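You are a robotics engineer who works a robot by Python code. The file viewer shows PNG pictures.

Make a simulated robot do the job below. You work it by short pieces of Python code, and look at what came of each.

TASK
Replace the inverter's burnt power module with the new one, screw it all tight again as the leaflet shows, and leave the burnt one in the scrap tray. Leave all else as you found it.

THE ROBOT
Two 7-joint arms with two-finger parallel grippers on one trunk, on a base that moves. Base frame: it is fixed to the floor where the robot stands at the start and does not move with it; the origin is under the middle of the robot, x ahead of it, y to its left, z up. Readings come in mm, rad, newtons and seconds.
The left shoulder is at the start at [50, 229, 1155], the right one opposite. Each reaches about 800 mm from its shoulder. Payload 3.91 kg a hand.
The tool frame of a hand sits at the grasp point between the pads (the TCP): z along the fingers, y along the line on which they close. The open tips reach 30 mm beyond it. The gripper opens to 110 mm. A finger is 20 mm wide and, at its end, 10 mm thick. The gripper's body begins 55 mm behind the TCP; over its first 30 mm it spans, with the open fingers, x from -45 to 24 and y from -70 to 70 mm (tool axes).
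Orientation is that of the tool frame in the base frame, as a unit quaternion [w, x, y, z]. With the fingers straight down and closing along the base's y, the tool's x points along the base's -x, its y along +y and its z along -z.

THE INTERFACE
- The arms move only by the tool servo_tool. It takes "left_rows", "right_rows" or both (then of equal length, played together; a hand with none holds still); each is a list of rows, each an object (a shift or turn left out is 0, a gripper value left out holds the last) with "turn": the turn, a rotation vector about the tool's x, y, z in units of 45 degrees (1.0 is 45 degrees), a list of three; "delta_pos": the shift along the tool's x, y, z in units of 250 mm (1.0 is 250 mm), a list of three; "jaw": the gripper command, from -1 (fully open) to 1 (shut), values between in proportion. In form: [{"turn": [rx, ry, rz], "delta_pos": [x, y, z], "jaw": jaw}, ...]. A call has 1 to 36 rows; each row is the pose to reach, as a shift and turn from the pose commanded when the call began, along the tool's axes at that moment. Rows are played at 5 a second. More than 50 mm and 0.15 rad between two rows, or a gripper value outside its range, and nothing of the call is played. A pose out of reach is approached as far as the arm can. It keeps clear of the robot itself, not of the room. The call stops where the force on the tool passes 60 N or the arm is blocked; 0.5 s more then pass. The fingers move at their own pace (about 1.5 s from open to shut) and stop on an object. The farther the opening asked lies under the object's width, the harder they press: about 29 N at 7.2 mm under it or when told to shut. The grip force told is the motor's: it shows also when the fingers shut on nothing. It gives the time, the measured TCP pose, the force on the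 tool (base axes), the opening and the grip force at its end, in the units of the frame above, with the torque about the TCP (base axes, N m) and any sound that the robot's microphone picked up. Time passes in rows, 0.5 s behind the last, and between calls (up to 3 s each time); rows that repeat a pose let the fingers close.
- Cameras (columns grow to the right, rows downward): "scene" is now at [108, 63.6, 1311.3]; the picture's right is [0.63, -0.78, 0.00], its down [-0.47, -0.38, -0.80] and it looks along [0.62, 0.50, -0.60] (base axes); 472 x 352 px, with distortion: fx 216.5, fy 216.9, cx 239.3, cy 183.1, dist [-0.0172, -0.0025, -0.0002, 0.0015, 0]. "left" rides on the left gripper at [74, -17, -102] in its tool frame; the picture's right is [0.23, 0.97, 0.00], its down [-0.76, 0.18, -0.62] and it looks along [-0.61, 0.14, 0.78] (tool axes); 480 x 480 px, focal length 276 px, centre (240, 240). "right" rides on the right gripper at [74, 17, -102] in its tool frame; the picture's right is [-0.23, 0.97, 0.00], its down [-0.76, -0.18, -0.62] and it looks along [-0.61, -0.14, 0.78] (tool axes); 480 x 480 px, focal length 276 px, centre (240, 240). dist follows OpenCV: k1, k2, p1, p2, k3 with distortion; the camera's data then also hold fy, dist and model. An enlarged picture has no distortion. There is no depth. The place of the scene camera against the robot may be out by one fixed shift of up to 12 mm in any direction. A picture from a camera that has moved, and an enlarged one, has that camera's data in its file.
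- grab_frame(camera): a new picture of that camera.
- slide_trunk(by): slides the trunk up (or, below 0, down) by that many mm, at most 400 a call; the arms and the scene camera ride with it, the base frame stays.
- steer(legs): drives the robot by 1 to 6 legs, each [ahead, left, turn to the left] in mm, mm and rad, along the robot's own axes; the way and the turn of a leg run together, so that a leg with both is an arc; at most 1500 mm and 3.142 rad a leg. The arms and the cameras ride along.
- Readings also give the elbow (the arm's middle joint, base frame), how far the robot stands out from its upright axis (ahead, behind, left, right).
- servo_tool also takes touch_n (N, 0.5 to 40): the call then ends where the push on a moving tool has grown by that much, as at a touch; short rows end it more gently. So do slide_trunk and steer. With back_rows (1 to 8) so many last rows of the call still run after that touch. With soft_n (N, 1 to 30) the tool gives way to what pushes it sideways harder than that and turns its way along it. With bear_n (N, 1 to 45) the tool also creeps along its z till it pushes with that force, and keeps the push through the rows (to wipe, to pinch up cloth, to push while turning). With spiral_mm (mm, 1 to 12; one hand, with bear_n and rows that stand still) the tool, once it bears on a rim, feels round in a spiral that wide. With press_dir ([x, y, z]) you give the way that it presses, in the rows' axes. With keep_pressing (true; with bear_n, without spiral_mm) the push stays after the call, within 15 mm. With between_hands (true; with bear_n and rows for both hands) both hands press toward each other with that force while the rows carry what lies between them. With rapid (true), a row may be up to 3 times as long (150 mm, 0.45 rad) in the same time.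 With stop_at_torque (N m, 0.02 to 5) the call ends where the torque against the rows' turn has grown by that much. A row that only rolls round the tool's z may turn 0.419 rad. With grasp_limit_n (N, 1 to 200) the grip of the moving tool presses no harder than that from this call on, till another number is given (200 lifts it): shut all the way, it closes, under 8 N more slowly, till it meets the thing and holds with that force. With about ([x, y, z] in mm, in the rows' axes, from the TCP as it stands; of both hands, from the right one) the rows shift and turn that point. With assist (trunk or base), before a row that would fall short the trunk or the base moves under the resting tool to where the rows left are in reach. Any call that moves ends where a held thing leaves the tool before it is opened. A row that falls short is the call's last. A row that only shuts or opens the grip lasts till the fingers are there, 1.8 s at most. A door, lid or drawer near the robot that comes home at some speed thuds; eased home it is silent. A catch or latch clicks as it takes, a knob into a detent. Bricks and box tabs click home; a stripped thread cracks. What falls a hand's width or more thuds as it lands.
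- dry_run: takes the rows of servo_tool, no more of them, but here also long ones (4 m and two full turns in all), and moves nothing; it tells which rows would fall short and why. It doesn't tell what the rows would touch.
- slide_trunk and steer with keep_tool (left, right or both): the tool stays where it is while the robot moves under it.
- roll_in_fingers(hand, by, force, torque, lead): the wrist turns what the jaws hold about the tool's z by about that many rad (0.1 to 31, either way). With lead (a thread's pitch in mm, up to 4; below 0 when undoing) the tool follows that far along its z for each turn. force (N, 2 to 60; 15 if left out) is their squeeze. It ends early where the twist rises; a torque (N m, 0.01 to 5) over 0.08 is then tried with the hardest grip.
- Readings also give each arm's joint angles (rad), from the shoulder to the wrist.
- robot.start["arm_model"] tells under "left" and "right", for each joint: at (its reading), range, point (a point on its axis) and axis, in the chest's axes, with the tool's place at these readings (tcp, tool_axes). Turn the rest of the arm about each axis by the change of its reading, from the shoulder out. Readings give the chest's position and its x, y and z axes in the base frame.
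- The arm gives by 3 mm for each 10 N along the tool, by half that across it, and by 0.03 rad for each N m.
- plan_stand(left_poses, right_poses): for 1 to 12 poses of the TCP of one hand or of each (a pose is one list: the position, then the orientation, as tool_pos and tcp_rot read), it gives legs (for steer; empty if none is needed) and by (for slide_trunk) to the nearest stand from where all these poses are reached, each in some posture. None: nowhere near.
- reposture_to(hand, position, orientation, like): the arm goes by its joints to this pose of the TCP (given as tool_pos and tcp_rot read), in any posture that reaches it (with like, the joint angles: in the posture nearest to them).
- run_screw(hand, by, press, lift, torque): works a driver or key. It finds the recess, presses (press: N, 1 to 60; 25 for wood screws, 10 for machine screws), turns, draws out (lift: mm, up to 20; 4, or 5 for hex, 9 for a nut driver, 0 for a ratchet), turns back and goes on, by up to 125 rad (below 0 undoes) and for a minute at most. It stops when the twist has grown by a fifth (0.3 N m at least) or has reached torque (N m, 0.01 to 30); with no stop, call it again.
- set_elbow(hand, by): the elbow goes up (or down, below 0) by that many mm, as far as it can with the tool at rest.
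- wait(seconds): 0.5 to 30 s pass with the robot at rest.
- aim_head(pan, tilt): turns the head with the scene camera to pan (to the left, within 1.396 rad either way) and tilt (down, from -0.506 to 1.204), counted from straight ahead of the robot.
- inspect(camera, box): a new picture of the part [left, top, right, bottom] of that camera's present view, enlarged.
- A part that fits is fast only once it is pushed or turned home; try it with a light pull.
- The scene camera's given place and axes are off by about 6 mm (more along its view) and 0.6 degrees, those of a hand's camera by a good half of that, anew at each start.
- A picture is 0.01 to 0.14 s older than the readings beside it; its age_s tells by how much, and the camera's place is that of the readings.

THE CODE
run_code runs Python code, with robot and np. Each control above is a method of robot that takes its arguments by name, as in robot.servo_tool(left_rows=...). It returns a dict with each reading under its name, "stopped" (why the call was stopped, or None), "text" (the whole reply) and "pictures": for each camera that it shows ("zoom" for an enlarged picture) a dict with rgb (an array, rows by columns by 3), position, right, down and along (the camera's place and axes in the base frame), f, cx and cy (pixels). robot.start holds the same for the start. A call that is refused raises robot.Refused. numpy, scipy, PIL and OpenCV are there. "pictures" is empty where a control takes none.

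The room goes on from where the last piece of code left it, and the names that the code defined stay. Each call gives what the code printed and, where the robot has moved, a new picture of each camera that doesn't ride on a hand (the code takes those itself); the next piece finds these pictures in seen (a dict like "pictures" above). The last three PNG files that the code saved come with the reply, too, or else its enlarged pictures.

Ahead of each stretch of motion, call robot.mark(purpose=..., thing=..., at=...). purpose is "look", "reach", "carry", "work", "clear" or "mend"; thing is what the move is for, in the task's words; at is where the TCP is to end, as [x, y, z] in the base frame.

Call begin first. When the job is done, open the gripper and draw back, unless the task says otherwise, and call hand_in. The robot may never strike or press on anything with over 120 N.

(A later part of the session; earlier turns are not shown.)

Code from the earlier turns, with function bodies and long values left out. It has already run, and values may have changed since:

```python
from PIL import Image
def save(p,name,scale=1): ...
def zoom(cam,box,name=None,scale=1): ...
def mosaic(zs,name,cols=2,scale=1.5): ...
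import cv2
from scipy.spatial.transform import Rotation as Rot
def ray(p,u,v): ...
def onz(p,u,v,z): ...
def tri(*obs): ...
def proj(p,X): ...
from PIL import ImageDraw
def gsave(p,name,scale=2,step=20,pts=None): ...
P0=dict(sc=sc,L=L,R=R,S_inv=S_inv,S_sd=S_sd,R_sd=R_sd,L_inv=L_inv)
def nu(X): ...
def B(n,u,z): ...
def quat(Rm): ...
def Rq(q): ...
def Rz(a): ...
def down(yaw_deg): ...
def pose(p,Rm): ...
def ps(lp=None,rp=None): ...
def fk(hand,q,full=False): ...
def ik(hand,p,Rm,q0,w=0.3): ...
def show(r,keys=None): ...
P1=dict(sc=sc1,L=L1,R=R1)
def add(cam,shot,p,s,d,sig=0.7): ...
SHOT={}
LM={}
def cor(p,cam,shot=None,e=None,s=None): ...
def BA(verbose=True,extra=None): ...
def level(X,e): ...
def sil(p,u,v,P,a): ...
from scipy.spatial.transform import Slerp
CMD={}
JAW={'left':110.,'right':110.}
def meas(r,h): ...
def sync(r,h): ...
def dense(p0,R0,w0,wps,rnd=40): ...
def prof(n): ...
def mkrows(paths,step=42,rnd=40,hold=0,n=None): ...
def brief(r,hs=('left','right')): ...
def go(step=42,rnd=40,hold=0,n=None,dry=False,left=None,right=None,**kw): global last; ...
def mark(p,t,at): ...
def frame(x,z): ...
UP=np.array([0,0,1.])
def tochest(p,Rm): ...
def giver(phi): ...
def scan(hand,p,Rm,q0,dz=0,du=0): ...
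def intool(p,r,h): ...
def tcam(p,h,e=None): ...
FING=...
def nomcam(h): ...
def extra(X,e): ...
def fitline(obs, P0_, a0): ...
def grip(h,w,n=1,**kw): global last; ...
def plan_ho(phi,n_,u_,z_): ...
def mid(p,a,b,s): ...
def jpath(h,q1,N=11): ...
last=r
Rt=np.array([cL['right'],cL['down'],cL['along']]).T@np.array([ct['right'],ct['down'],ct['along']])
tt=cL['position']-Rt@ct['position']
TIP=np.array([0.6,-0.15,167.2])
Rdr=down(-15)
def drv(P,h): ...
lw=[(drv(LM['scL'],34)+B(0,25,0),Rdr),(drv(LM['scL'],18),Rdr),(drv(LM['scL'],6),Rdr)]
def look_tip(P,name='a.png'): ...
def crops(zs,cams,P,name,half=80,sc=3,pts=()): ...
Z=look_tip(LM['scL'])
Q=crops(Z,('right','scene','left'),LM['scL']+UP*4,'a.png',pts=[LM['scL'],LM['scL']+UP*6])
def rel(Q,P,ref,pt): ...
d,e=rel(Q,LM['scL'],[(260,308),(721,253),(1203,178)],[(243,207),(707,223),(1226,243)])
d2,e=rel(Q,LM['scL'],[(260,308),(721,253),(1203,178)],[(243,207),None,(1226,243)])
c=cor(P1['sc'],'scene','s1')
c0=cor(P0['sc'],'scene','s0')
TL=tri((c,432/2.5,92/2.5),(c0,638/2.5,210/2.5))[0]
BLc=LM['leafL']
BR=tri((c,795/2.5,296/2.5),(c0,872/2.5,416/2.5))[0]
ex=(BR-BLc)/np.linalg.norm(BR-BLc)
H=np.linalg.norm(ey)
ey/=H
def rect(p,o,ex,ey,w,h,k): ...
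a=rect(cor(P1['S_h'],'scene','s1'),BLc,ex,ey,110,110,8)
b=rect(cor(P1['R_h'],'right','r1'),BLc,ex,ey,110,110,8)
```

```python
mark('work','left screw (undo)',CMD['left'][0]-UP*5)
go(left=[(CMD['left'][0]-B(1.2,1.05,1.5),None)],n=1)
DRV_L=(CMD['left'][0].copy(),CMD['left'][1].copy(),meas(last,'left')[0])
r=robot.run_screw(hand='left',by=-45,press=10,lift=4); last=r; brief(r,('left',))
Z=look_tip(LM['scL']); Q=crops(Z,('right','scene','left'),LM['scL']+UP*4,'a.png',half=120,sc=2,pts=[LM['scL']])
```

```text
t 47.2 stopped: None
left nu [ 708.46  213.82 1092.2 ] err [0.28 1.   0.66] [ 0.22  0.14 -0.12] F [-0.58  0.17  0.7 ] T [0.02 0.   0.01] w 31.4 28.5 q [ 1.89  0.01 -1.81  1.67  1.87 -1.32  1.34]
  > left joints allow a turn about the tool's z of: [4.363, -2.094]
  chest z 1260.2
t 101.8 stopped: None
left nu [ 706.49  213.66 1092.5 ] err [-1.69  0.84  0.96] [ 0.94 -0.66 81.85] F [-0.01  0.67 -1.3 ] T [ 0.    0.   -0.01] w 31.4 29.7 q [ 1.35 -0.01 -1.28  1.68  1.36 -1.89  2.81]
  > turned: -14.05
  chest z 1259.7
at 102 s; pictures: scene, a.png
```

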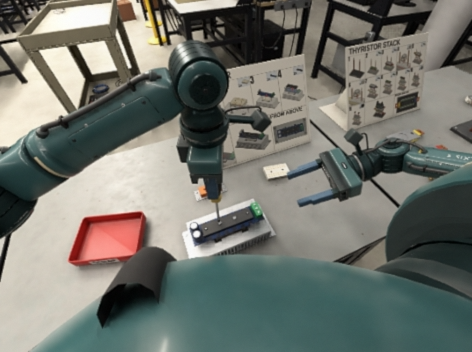

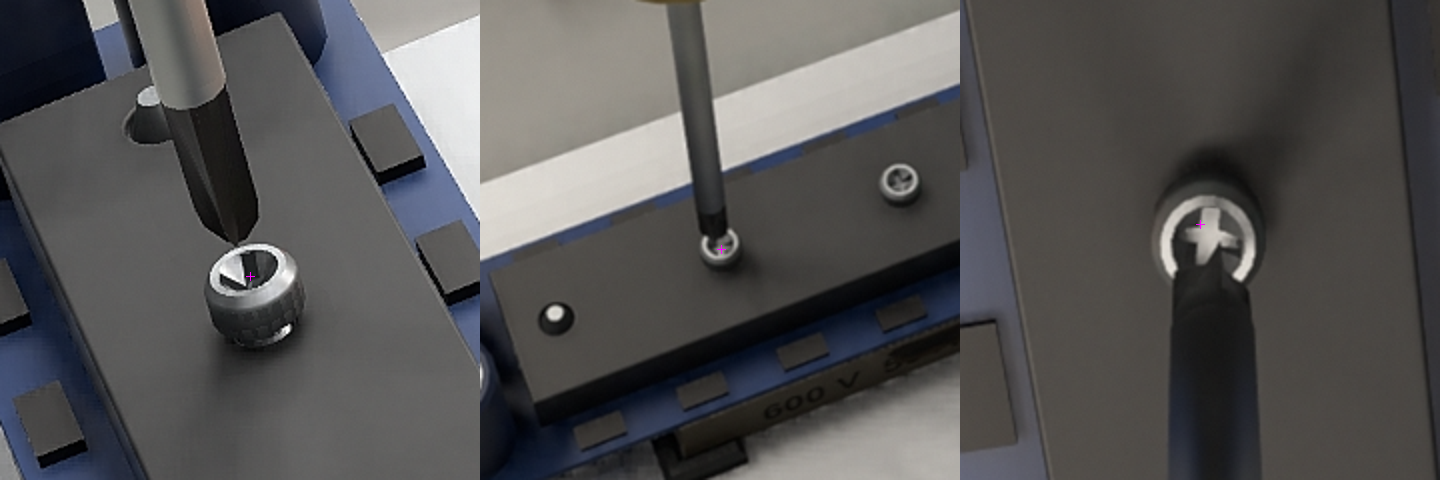

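```python
sync(last,'left')
pR=DRV_L[2]+(LM['scR']-LM['scL'])
lw=[(CMD['left'][0]+UP*10,None),(pR+UP*9,Rdr),(pR,Rdr)]
r=go(dry=True,left=lw,step=42,rnd=10)
if 'every row' in r['text']:
    mark('carry','screwdriver to the right screw',pR)
    go(left=lw,step=42,rnd=10)
    Z=look_tip(LM['scR']); Q=crops(Z,('right','scene','left'),LM['scR']+UP*4,'a.png',pts=[LM['scR']])
```

```text
14 rows: every row is in reach
t 105.0 stopped: None
left nu [ 706.41  174.57 1092.2 ] err [-1.23  0.87 -0.08] [-0.32 -0.26  0.12] F [-0.35 -0.27 -0.4 ] T [ 0.    0.01 -0.02] w 31.4 29.2 q [ 1.53 -0.08 -1.45  1.55  1.52 -1.69  1.39]
  > left joints allow a turn about the tool's z of: [4.363, -1.571]
  chest z 1258.5
at 105 s; pictures: scene, a.png
```

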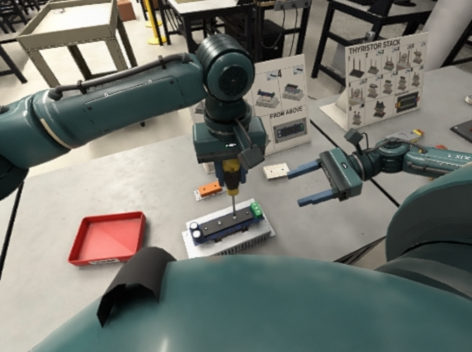

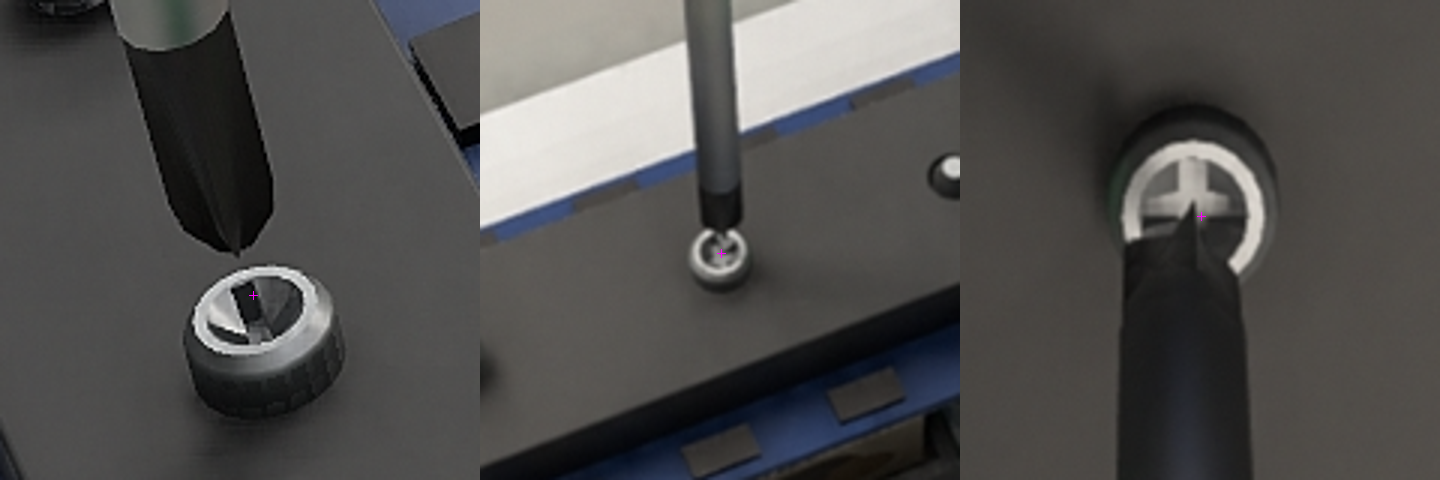

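```python
d,e=rel(Q,LM['scR'],[(256,310),(719,255),(1193,215)],[(236,254),(723,232),(1184,255)]); print(nu(d),e)
if np.linalg.norm(d[:2])<1.3:
    DRV_R=(CMD['left'][0].copy(),CMD['left'][1].copy(),meas(last,'left')[0])
    mark('work','right screw (undo)',CMD['left'][0]-UP*5)
    r=robot.run_screw(hand='left',by=-9.5,press=10,lift=4); last=r; brief(r,('left',))
    Z=look_tip(LM['scR']); Q=crops(Z,('right','scene','left'),LM['scR']+UP*4,'a.png',half=120,sc=2,pts=[LM['scR']])
```

```text
[ 0.14 -0.73  5.08] [0.63, 0.31, 0.48]
t 152.7 stopped: None
left nu [ 707.3   174.81 1086.7 ] err [-0.34  1.11 -5.58] [ -0.33  -0.54 -90.03] F [ 0.23 -0.67 -1.  ] T [0.   0.05 0.01] w 31.4 29.6 q [ 1.49 -0.08 -1.44  1.56  1.48 -1.7  -0.19]
  > turned: -9.477
  chest z 1263.4
at 153 s; pictures: scene, a.png
```

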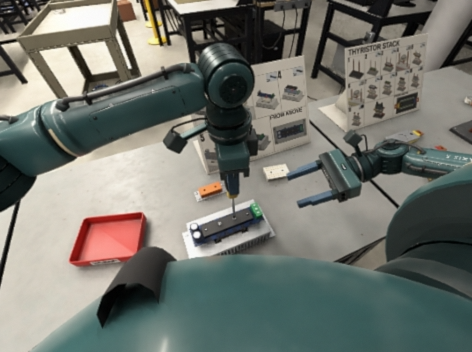

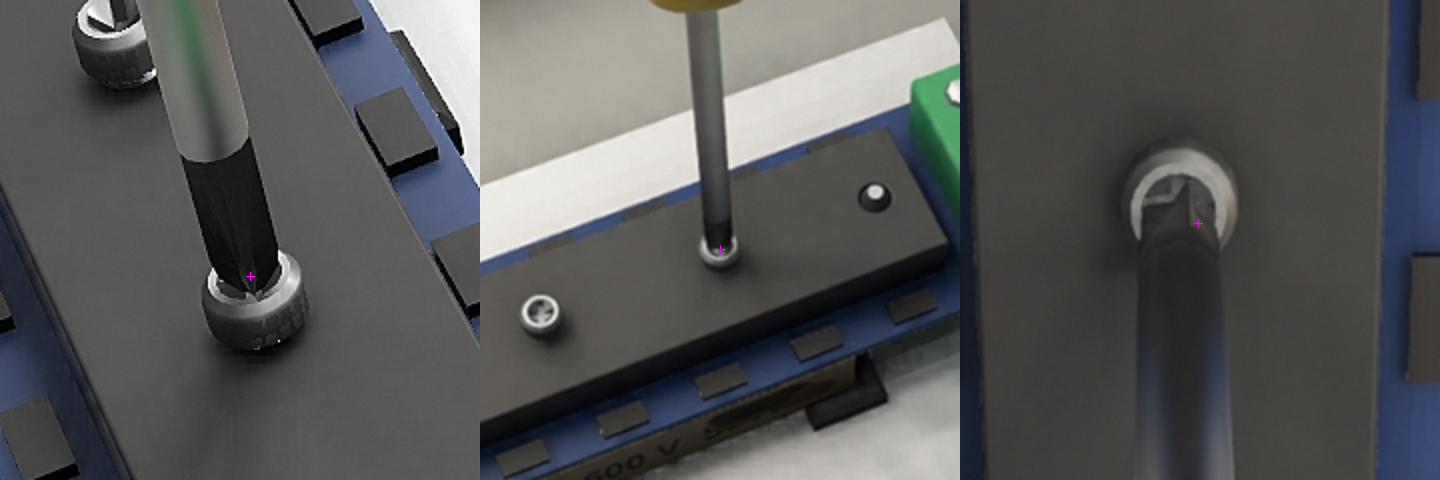

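```python
sync(last,'left'); sync(last,'right')
YAW=-90-1.2; Rw=down(YAW)   # right hand: closing across the inverter
PARK=B(640,640,1135); Rpk=down(-50)
p0,R0=CMD['left']
lw=[(p0+UP*48,R0),(B(700,330,1140),down(-85)),(PARK,Rpk)]
JAW['right']=75.
pre=LM['scR']+UP*(28+22)
rw=[(B(690,60,1020),Slerp([0,1],Rot.from_matrix([CMD['right'][1],Rw]))(0.55).as_matrix(),50),(pre+UP*25,Rw,26),(pre,Rw,22)]
rows,ends=mkrows(dict(left=lw,right=rw),38,25)
for h in('left','right'):
    P,Rm=CMD[h]; print(h,[nu(P+Rm@np.array(x['delta_pos'])*250).round().astype(int).tolist() for x in rows[h+'_rows']])
r=go(dry=True,left=lw,right=rw,step=38,rnd=25)
```

```text
left [[707, 175, 1103], [707, 180, 1127], [706, 209, 1136], [704, 246, 1137], [702, 282, 1138], [700, 318, 1140], [695, 355, 1140], [688, 390, 1139], [681, 426, 1138], [674, 462, 1138], [667, 498, 1137], [660, 534, 1137], [654, 570, 1136], [647, 606, 1136], [642, 629, 1135], [640, 640, 1135]]
right [[670, 14, 1008], [672, 19, 1010], [675, 26, 1011], [678, 32, 1013], [681, 39, 1015], [684, 46, 1016], [687, 53, 1018], [690, 61, 1019], [693, 77, 1016], [696, 96, 1012], [699, 115, 1008], [702, 134, 1004], [705, 152, 1000], [707, 169, 992], [708, 174, 979], [708, 174, 970]]
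16 rows: right hand would fall short: row 14, 15, 16 (row 14: joint 1, 2 at its end (1 is at the shoulder); short by 11.0 mm and 0.035 rad; the last pose is in reach with the trunk moved by -400.0 mm; with assist the robot looks for a place from which the rows are in reach)
at 153 s; pictures: scene
```

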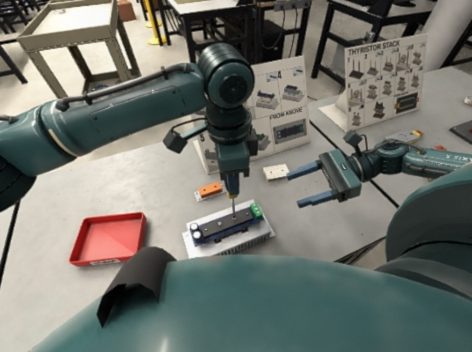

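```python
mark('clear','screwdriver (held ready in the left hand)',PARK)
go(left=lw,step=38,rnd=25)
cp=np.array(last['chest position']);Rc=np.array(last['chest axes']).T
pre=LM['scR']+UP*(28+50)
print(last['right_joint angles'])
for q0 in ([1.2,0.8,-1.5,2.0,-1.8,1.4,-0.3],[1.0,0.7,-1.3,2.0,-1.9,1.5,-0.3]):
    q1,e=ik('right',*tochest(pre,Rw),np.array(q0)); print(q1,e)
    print(jpath('right',q1))
```

```text
t 156.3 stopped: None
left nu [ 640.26  641.13 1132.5 ] err [ 0.26  1.13 -2.5 ] [-0.25 -0.06  0.2 ] F [-0.04 -0.76 -0.4 ] T [0.01 0.04 0.02] w 31.4 29.3 q [ 1.43  1.62 -1.19  2.36  1.75 -1.73 -0.09]
  > left joints allow a turn about the tool's z of: [2.793, -2.967]
  chest z 1263.1
[-0.71, 1.339, 0.194, 1.951, -0.517, 0.897, -1.829]
[ 1.29  0.69 -1.52  2.1  -1.82  1.57 -0.16] 0.0001828058311136287
[[ 671.   11. 1008.   70.  361. -233. 1199.]
 [ 660.   35. 1002.   70.  363. -227. 1175.]
 [ 652.   63.  996.   70.  374. -220. 1150.]
 [ 646.   93.  991.   68.  394. -211. 1128.]
 [ 642.  122.  988.   65.  422. -201. 1111.]
 [ 640.  149.  985.   60.  455. -189. 1101.]
 [ 642.  169.  983.   52.  493. -177. 1099.]
 [ 648.  182.  981.   42.  533. -163. 1108.]
 [ 660.  187.  981.   30.  571. -149. 1127.]
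 [ 680.  184.  986.   16.  606. -133. 1156.]
 [ 708.  174.  998.   nan  634. -118. 1194.]]
[ 1.11  0.67 -1.33  2.1  -1.9   1.7  -0.2 ] 0.0001583073501666978
[[ 671.   11. 1008.   70.  361. -233. 1199.]
 [ 657.   33. 1001.   70.  361. -227. 1175.]
 [ 647.   58.  994.   69.  370. -219. 1150.]
 [ 639.   85.  988.   67.  387. -210. 1127.]
 [ 634.  112.  982.   64.  412. -200. 1108.]
 [ 633.  135.  978.   58.  442. -188. 1094.]
 [ 636.  154.  974.   50.  477. -175. 1089.]
 [ 645.  167.  973.   41.  515. -161. 1091.]
 [ 659.  175.  975.   29.  554. -146. 1103.]
 [ 681.  177.  983.   15.  591. -130. 1125.]
 [ 708.  174.  998.   nan  623. -113. 1154.]]
at 156 s; pictures: scene
```

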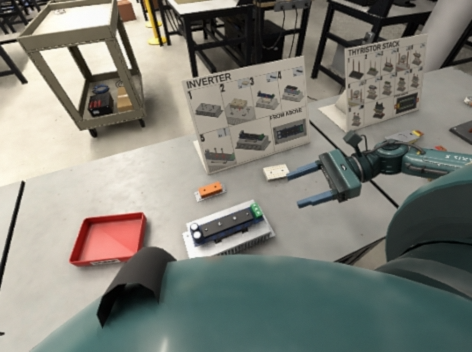

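```python
pre=LM['scR']+UP*(28+62)
q1,e=ik('right',*tochest(pre,Rw),np.array([1.3,0.72,-1.52,2.1,-1.8,1.55,-0.16]))
mark('reach','right screw',LM['scR']+UP*25)
r=robot.reposture_to(hand='right',position=[float(x) for x in pre],orientation=quat(Rw),like=[float(x) for x in q1]); last=r
CMD['right']=(pre,Rw); brief(r,('right',))
P13=dict(Rz=zoom('right',[120,20,340,290])); gsave(P13['Rz'],'a.png',3)
CMD['right']=((pre+meas(r,'right')[0])/2,Rw)
go(right=[(LM['scR']+UP*(28+10),Rw,20)],n=6)
P14=dict(Rz=zoom('right',[190,130,290,230]),Rz2=zoom('right',[120,20,340,290])); gsave(P14['Rz'],'b.png',2);gsave(P14['Rz2'],'c.png',3)
```

```text
t 160.6 stopped: None
right nu [ 708.03  173.34 1010.8 ] err [ 0.08 -0.42  0.89] [-0.06 -0.1   0.21] F [ 0.18 -0.09  0.  ] T [ 0.02 -0.02  0.01] w 69.9 0.3 q [ 1.3   0.69 -1.49  2.11 -1.8   1.6  -0.16]
  chest z 1263.1
t 162.1 stopped: None
right nu [707.66 174.86 957.4 ] err [-0.29  1.09 -0.51] [-0.41 -0.01  0.05] F [ 0.18 -0.09 -1.1 ] T [-0.   -0.01  0.  ] w 20.1 0.0 q [ 1.2   0.67 -1.56  2.05 -1.93  1.52 -0.18]
  > right joints allow a turn about the tool's z of: [3.491, -2.793]
  chest z 1263.1
at 162 s; pictures: scene, a.png, b.png, c.png
```

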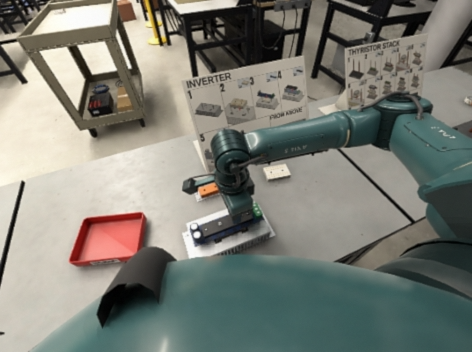

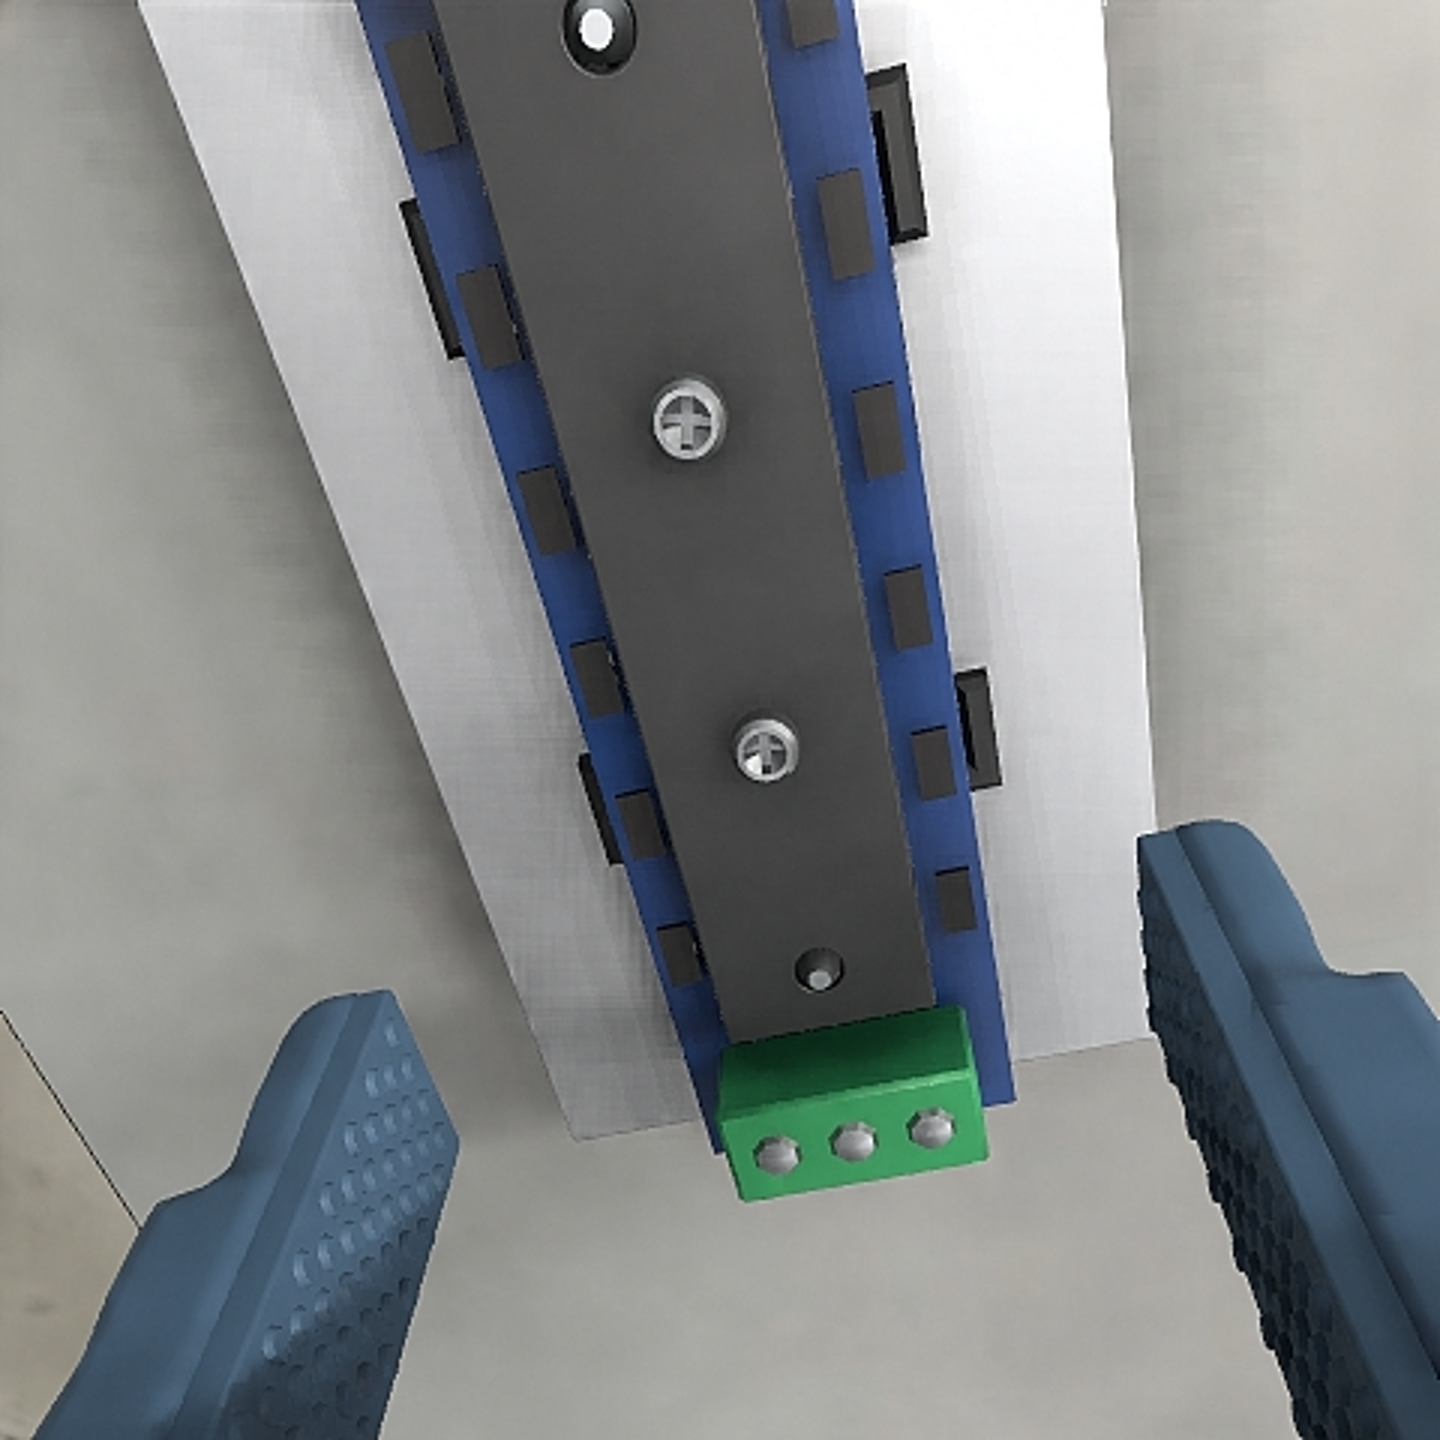

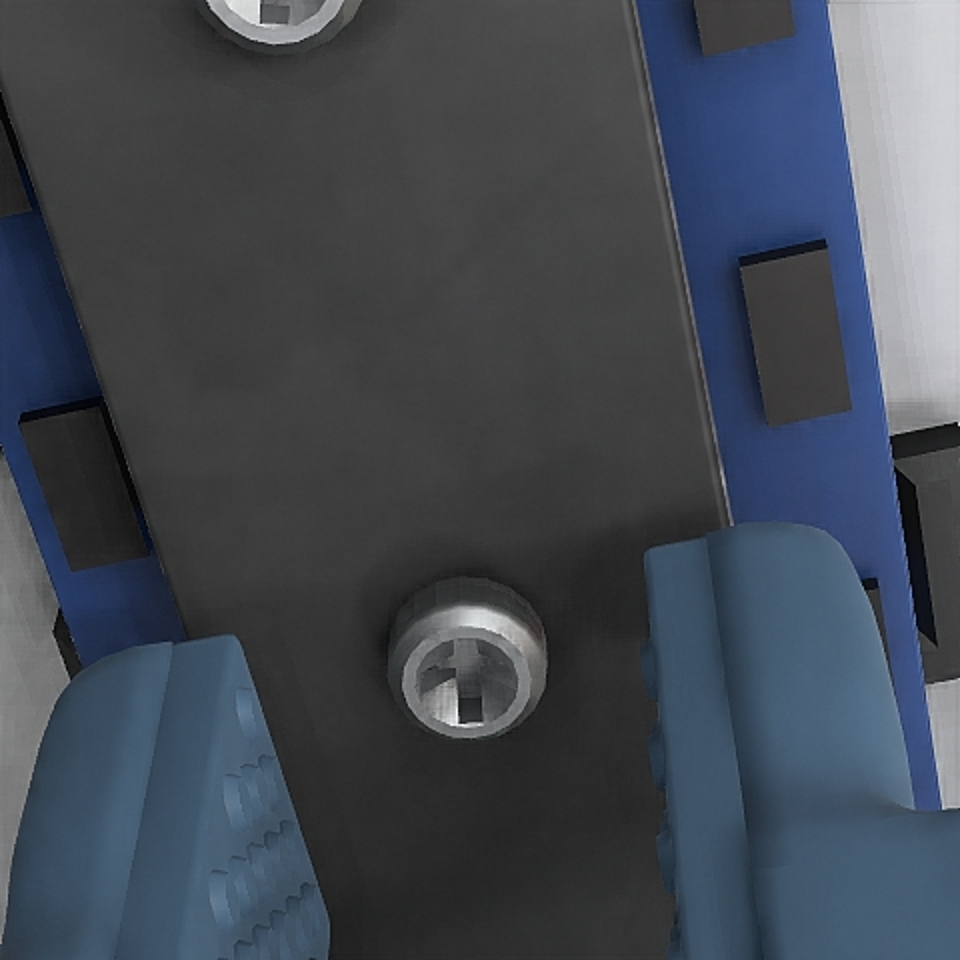

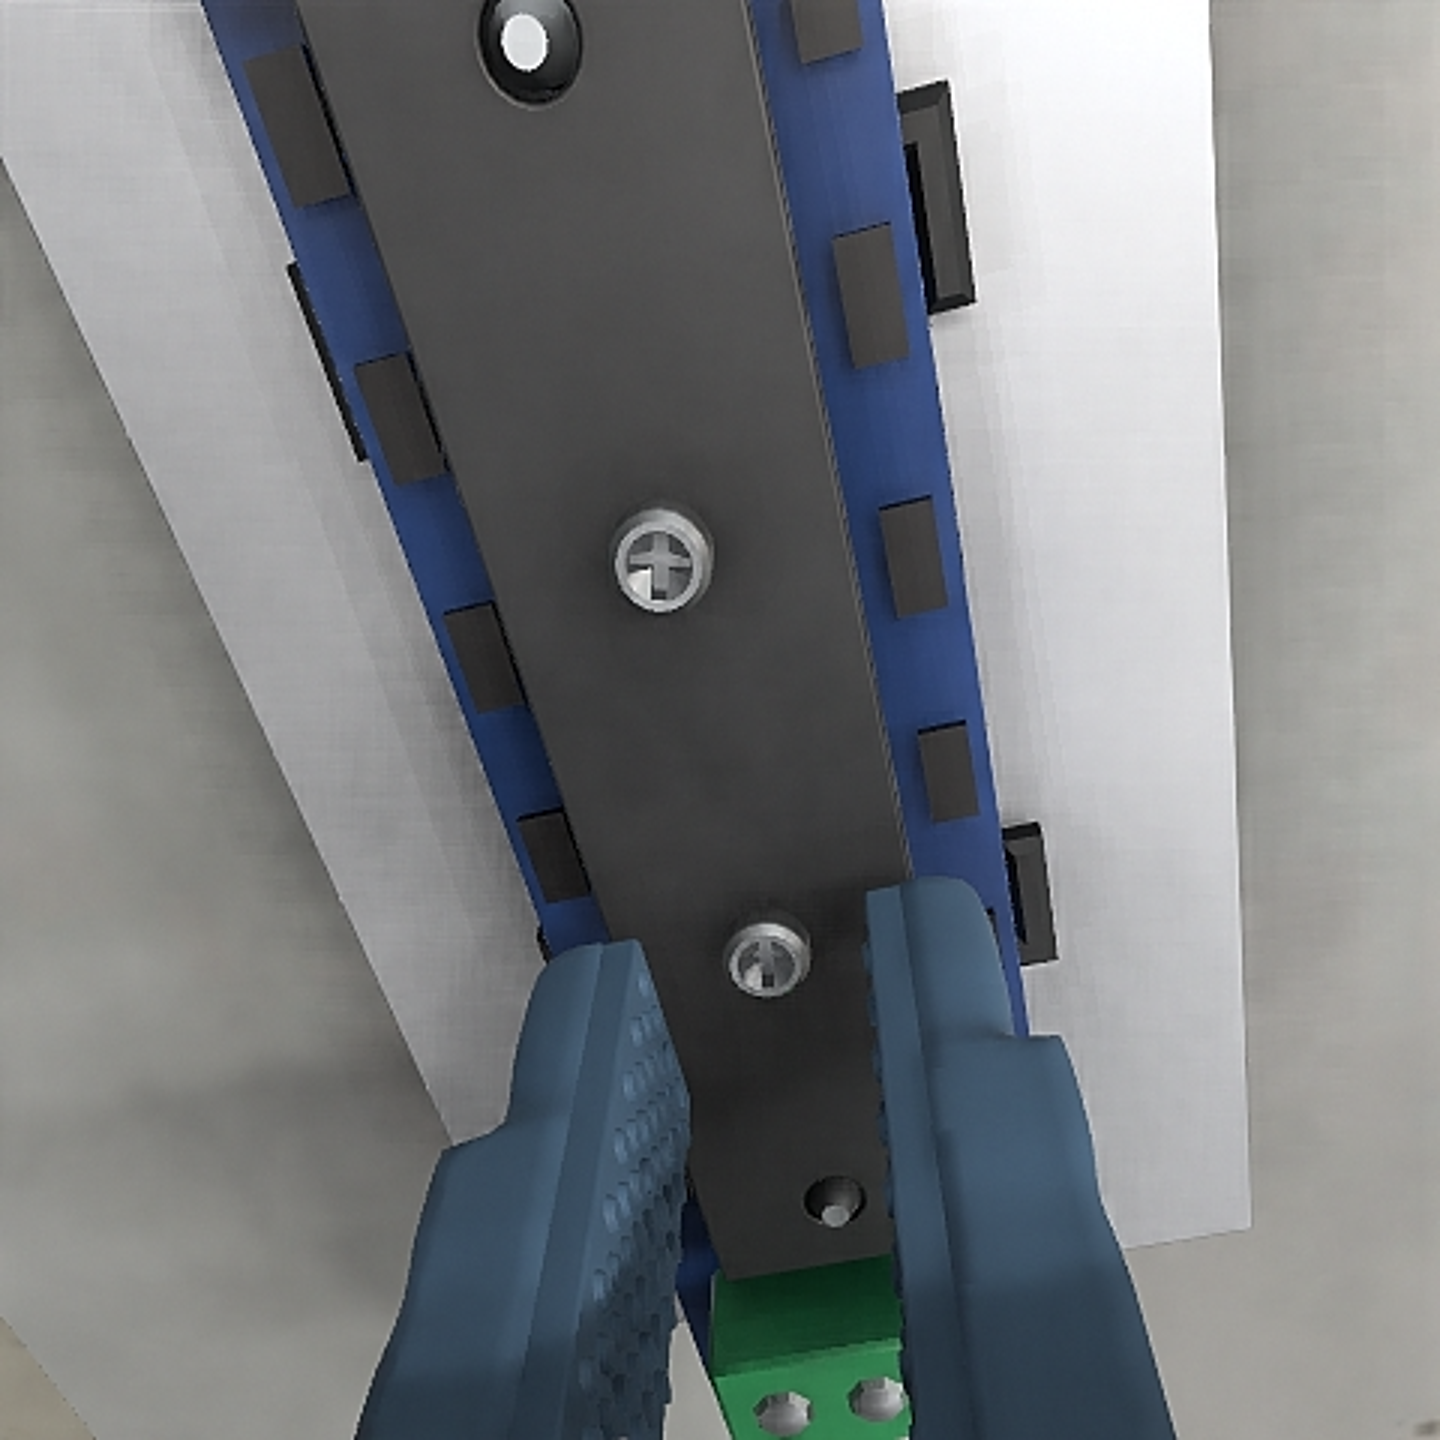

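```python
add('right','r13',P13['Rz'],3,dict(pinL=(596,29),pinR=(819,978),scL2=(686,426),scR2=(765,754),gF=(777,1156),gM=(854,1143),gB=(931,1130),hsFR=(577,1140),pcbBR=(1016,1100),pcbFR=(716,1154),brBL=(905,64),brBL2=(927,237),brBR=(1001,785)))
add('right','r14',P14['Rz2'],3,dict(pinL=(524,41),pinR=(835,1215),scL2=(659,568),scR2=(766,966),gF=(784,1415),gM=(875,1401),hsBR=(1251,1224),brBL=(947,81),brBL2=(975,302),brBR=(1057,959)))
add('right','r14',P14['Rz'],2,dict(scR2=(465,682)),1.0)
FING+= [('right',P14['Rz'],236/2,636/2,(10,-10.05,30)),('right',P14['Rz'],328/2,918/2,(-10,-10.05,30)),('right',P14['Rz'],644/2,551/2,(10,10.05,30))]
names,sds=BA(extra=extra); print(extra.s,SHOT['r13'],SHOT['r14'])
def toolpose(p,h,shot):
    c=cor(p,h,shot); ct=tcam(p,h)
    Rt=np.array([c['right'],c['down'],c['along']]).T@np.array([ct['right'],ct['down'],ct['along']]); return c['position']-Rt@ct['position'],Rt
for n in('scL','scL2','scR','scR2','pinL','pinR','barFL','pcbFL','hsFL'): print(n,nu(LM[n]))
tt,Rt=toolpose(P14['Rz'],'right','r14'); print('tcp',nu(tt),nu(meas(last,'right')[0]),'screw in tool',Rt.T@(LM['scR2']-tt),np.degrees(nu(Rt[:,2])))
ct=tcam(P14['Rz'],'right')
for f_ in FING[-3:]: print(onz(ct,f_[2],f_[3],extra.s[0]))
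```

```text
rms 0.43084506646340787 outliers []
scene [ -5.05  -0.67 -16.32] [ 0.02 -0.26  0.62] sd [0.99 1.08 1.18]
left [-1.6   0.57  3.05] [-0.17  0.14 -0.12] sd [0.4  0.73 0.84]
right [ 0.43 -4.02  5.15] [ 0.38  0.01 -0.32] sd [0.22 0.65 0.79]
[27.61  9.49  0.83] [-0.02  0.14  0.52  0.   -0.   -0.  ] [ 0.71 -0.83  0.17 -0.   -0.    0.  ]
scL [708.79 214.08 919.43]
scL2 [708.47 213.5  920.29]
scR [707.96 173.95 919.5 ]
scR2 [707.79 174.13 921.72]
pinL [709.49 250.17 918.47]
pinR [706.84 137.73 918.47]
barFL [694.11 260.32 915.35]
pcbFL [684.62 289.55 903.17]
hsFL [655.88 295.21 885.15]
tcp [708.61 174.04 956.36] [707.66 174.86 957.4 ] screw in tool [ 0.23 -0.76 34.64] [ -0.1   -0.28 -57.29]
[  9.57 -10.91  27.61]
[ -9.02 -10.84  27.61]
[ 9.72 10.92 27.61]
at 162 s; pictures: none, as the robot has not moved
```

```python
CMD['right']=(tt.copy(),Rt.copy())
sx=LM['scR'].copy(); sx[2]=LM['barFL'][2]+28-2.5
Rv=frame(Rt[:,0]-UP*Rt[2,0],-UP)
go(right=[(np.r_[sx[:2],tt[2]-5],Rv,17),(sx,Rv,17)],n=8,rnd=2,touch_n=2.0)
print('touch',meas(last,'right')[0][2])
```

```text
t 164.2 stopped: stopped in row 8 (right hand): the force on the tool changed by as much as was asked; the commanded pose now lies on the row's line, as far along as the tool got
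right nu [707.41 173.2  945.8 ] err [-0.56 -0.75  4.95] [ 0.25 -0.03  0.07] F [-0.22 -0.    0.4 ] T [-0.02  0.03  0.03] w 16.6 0.2 q [ 1.18  0.68 -1.57  2.04 -1.96  1.49 -0.19]
  > right joints allow a turn about the tool's z of: [3.491, -2.793]
  > stopped in row 8 (right hand): the force on the tool changed by as much as was asked; the commanded pose now lies on the row's line, as far along as the tool got
  chest z 1263.1
touch 945.8
at 164 s; pictures: scene
```

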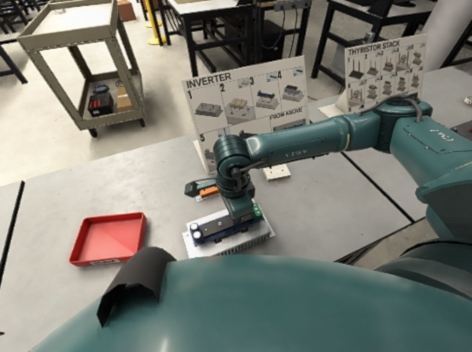

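```python
P15=dict(Rz=zoom('right',[190,150,290,250]),Rz2=zoom('right',[120,20,340,290])); gsave(P15['Rz'],'a.png',2);gsave(P15['Rz2'],'b.png',3)
```

```text
at 164 s; pictures: a.png, b.png
```

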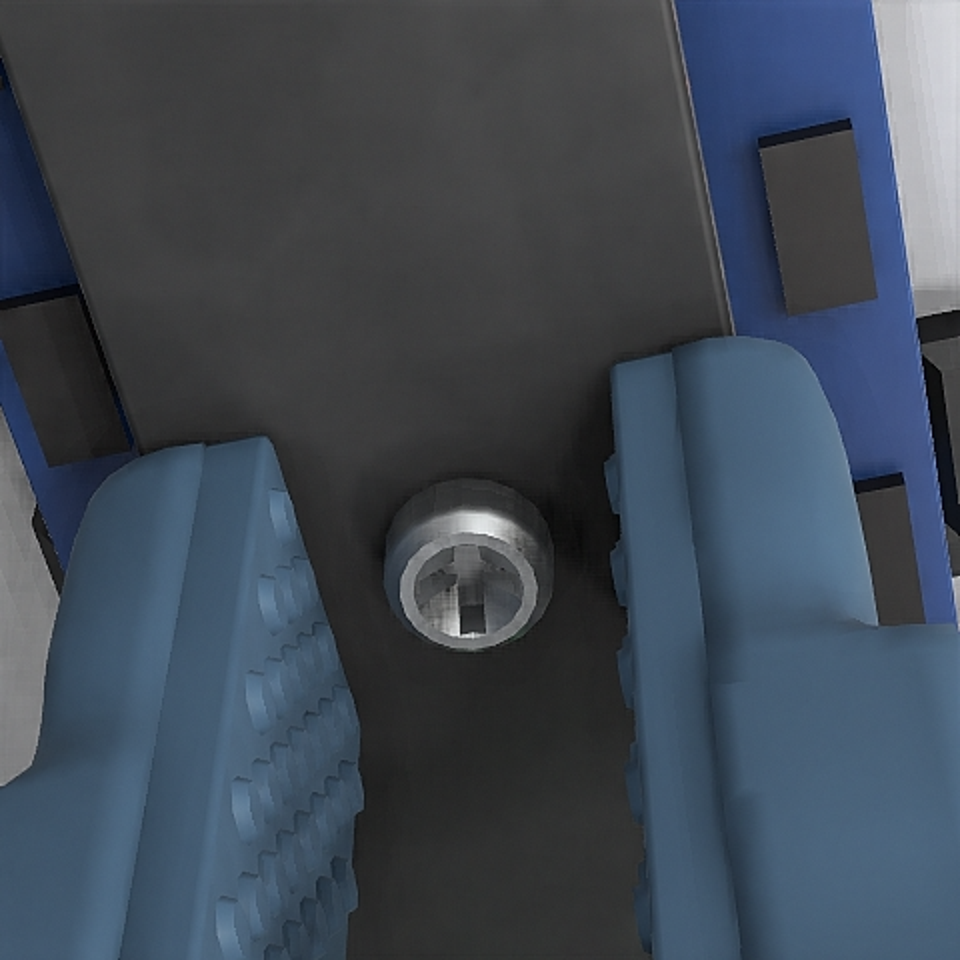

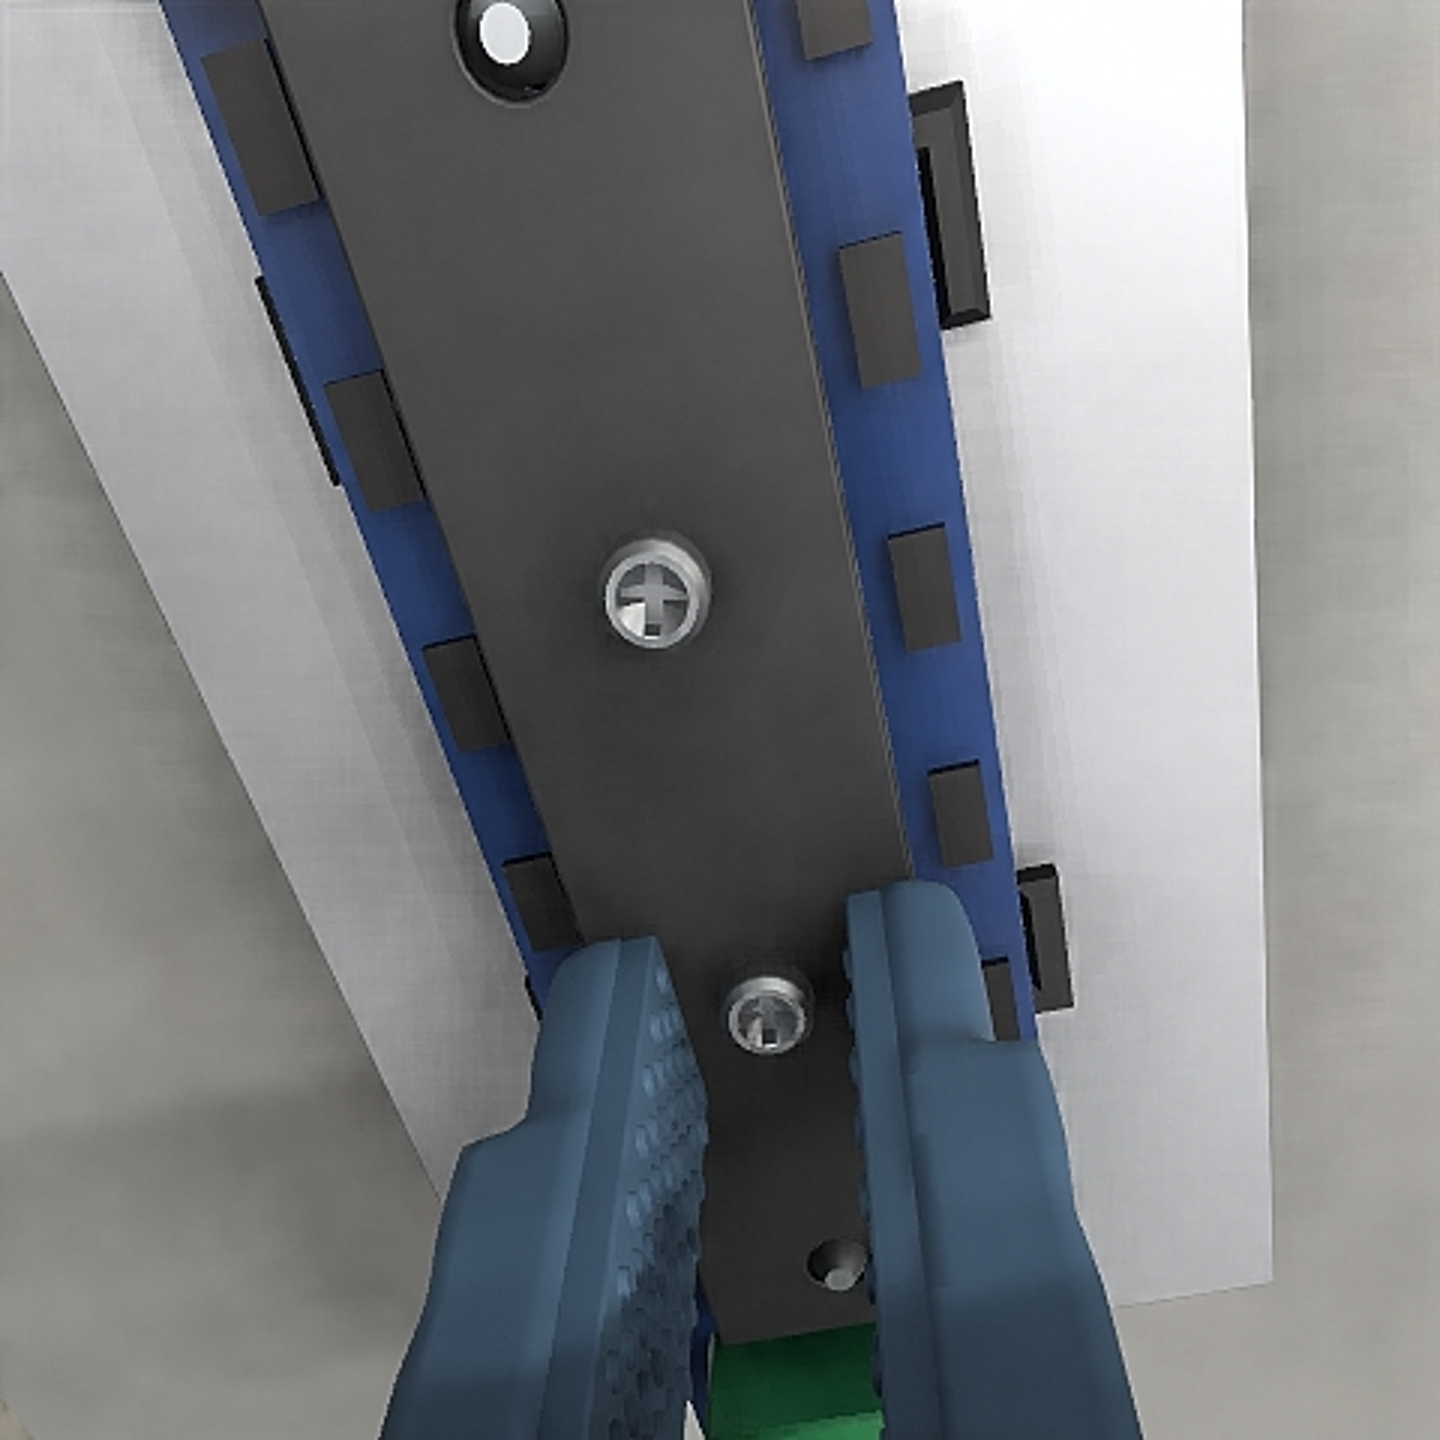

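```python
add('right','r15',P15['Rz2'],3,dict(pinL=(504,32),pinR=(838,1278),scL2=(652,602),scR2=(767,1024),hsBR=(1272,1280),brBL=(962,81),brBL2=(990,318),brBR=(1074,1007)))
add('right','r15',P15['Rz'],2,dict(scR2=(467,590)),1.0)
names,sds=BA(extra=extra,verbose=False)
for n in('scL','scL2','scR','scR2','barFL'): print(n,nu(LM[n]))
tt,Rt=toolpose(P15['Rz'],'right','r15'); print('tcp',nu(tt),nu(meas(last,'right')[0]),'screw in tool',Rt.T@(LM['scR2']-tt),Rt.T@(LM['scR']-tt),np.degrees(nu(Rt[:,2])))
ct=tcam(P15['Rz'],'right'); print(onz(ct,467/2,590/2,tt[2]-920.55))
```

```text
scL [708.65 214.02 919.55]
scL2 [708.36 213.46 920.51]
scR [707.83 173.89 919.62]
scR2 [707.66 173.95 921.59]
barFL [693.97 260.25 915.47]
tcp [708.08 173.13 944.81] [707.41 173.2  945.8 ] screw in tool [ 0.73 -0.45 23.23] [ 0.67 -0.28 25.19] [  0.04   0.2  -57.29]
[ 0.15 -0.59 24.26]
at 164 s; pictures: none, as the robot has not moved
```

```python
CMD['right']=(tt.copy(),Rt.copy())
mark('work','right screw (spin out)',tt)
go(right=[(tt+Rt@np.array([0.4,-0.45,-0.2]),None,0)],n=1,hold=3,grasp_limit_n=15)
ROLL0=meas(last,'right')
r=robot.roll_in_fingers(hand='right',by=-31,force=15,lead=-0.3); last=r; brief(r,('right',))
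P16=dict(Rz=zoom('right',[180,140,300,260]),S=zoom('scene',[190,185,268,243])); gsave(P16['Rz'],'a.png',2); gsave(P16['S'],'b.png',2)
```

```text
t 165.7 stopped: None
right nu [707.05 173.6  945.9 ] err [-0.59  0.06  0.88] [ 0.15 -0.14 -0.11] F [ 2.6  -0.82 -0.5 ] T [-0.   -0.03  0.  ] w 8.0 19.7 q [ 1.18  0.68 -1.57  2.05 -1.96  1.49 -0.18]
  > right joints allow a turn about the tool's z of: [3.491, -2.793]
  chest z 1263.1
t 231.6 stopped: None
right nu [706.01 173.76 947.9 ] err [-1.62  0.23  2.88] [  1.17   0.21 141.42] F [-0.17 -0.81 -0.1 ] T [-0.   -0.03 -0.01] w 14.9 0.0 q [ 1.26  0.67 -1.65  2.04 -1.9   1.44 -2.65]
  > fingers rolled: -18.151
  > strokes: 7
  chest z 1263.1
at 232 s; pictures: scene, a.png, b.png
```

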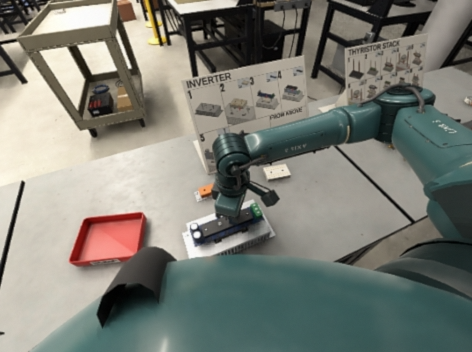

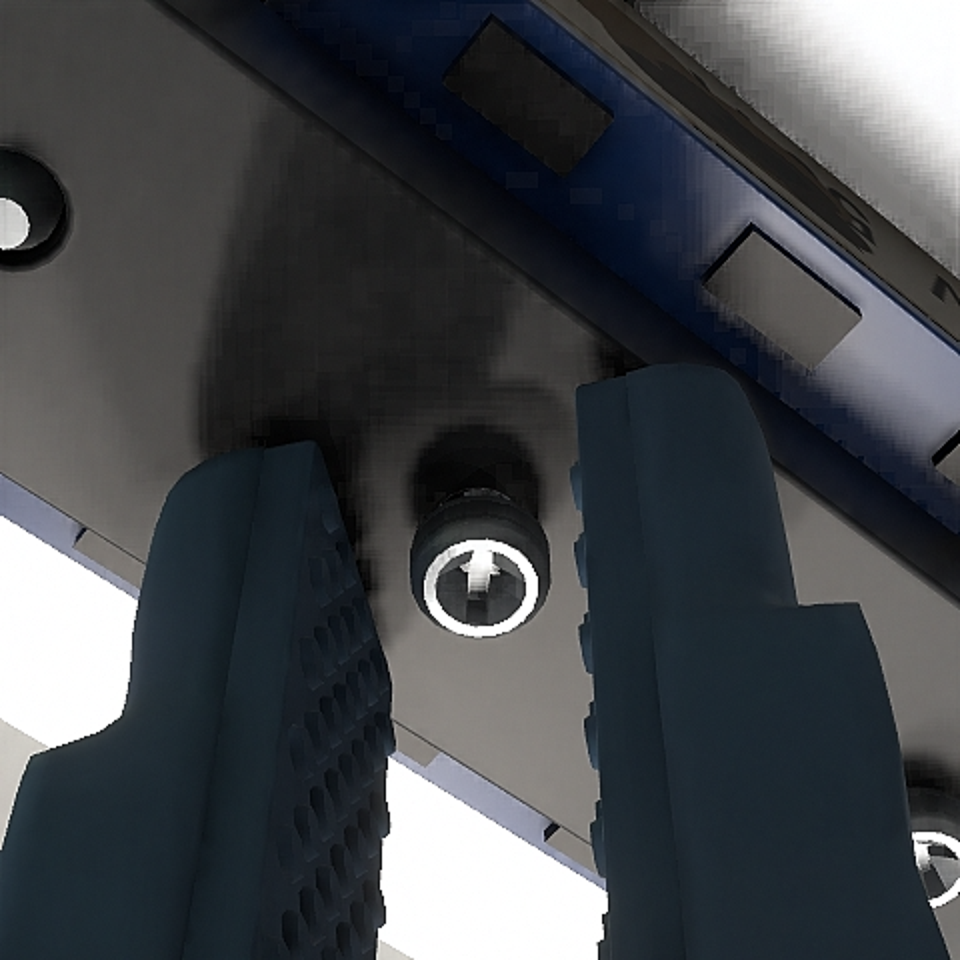

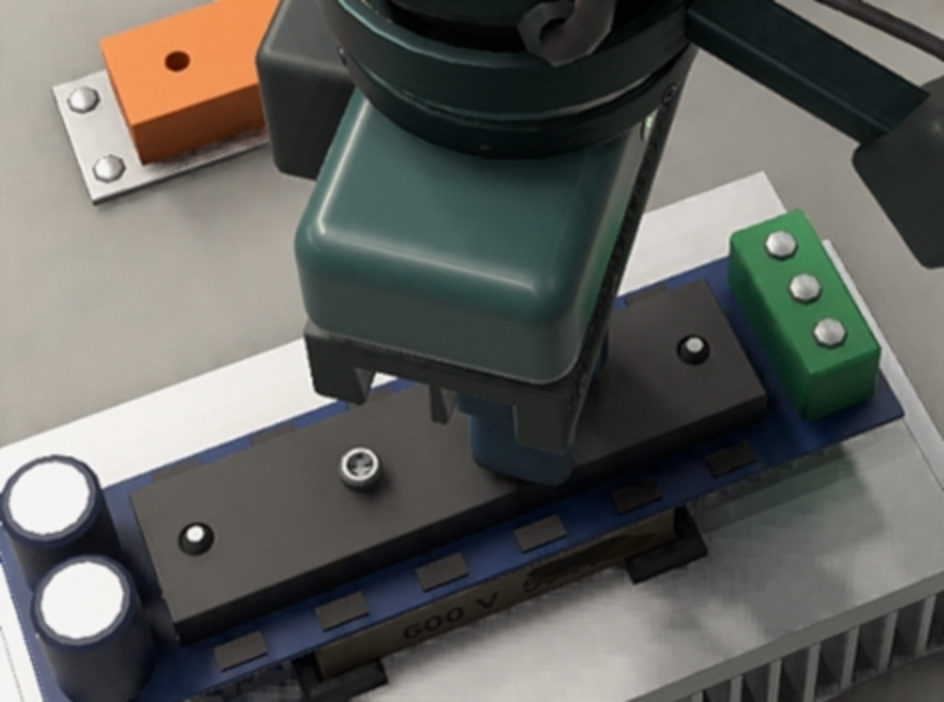

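```python
r=robot.roll_in_fingers(hand='right',by=-31,force=15,lead=-0.4); last=r; brief(r,('right',))
P16=dict(Rz=zoom('right',[180,140,300,260]),S=zoom('scene',[190,185,268,243])); gsave(P16['Rz'],'a.png',2); gsave(P16['S'],'b.png',2)
```

```text
t 257.8 stopped: it has come off its thread and is still held
right nu [707.04 174.05 953.8 ] err [-0.6   0.51  8.78] [  0.8   -0.08 141.75] F [-0.05  0.36  0.8 ] T [ 0.   -0.04 -0.02] w 8.0 13.1 q [ 1.26  0.68 -1.63  2.05 -1.89  1.45 -2.65]
  > fingers rolled: -6.283
  > strokes: 3
  > stopped: it has come off its thread and is still held
  chest z 1263.1
at 258 s; pictures: scene, a.png, b.png
```

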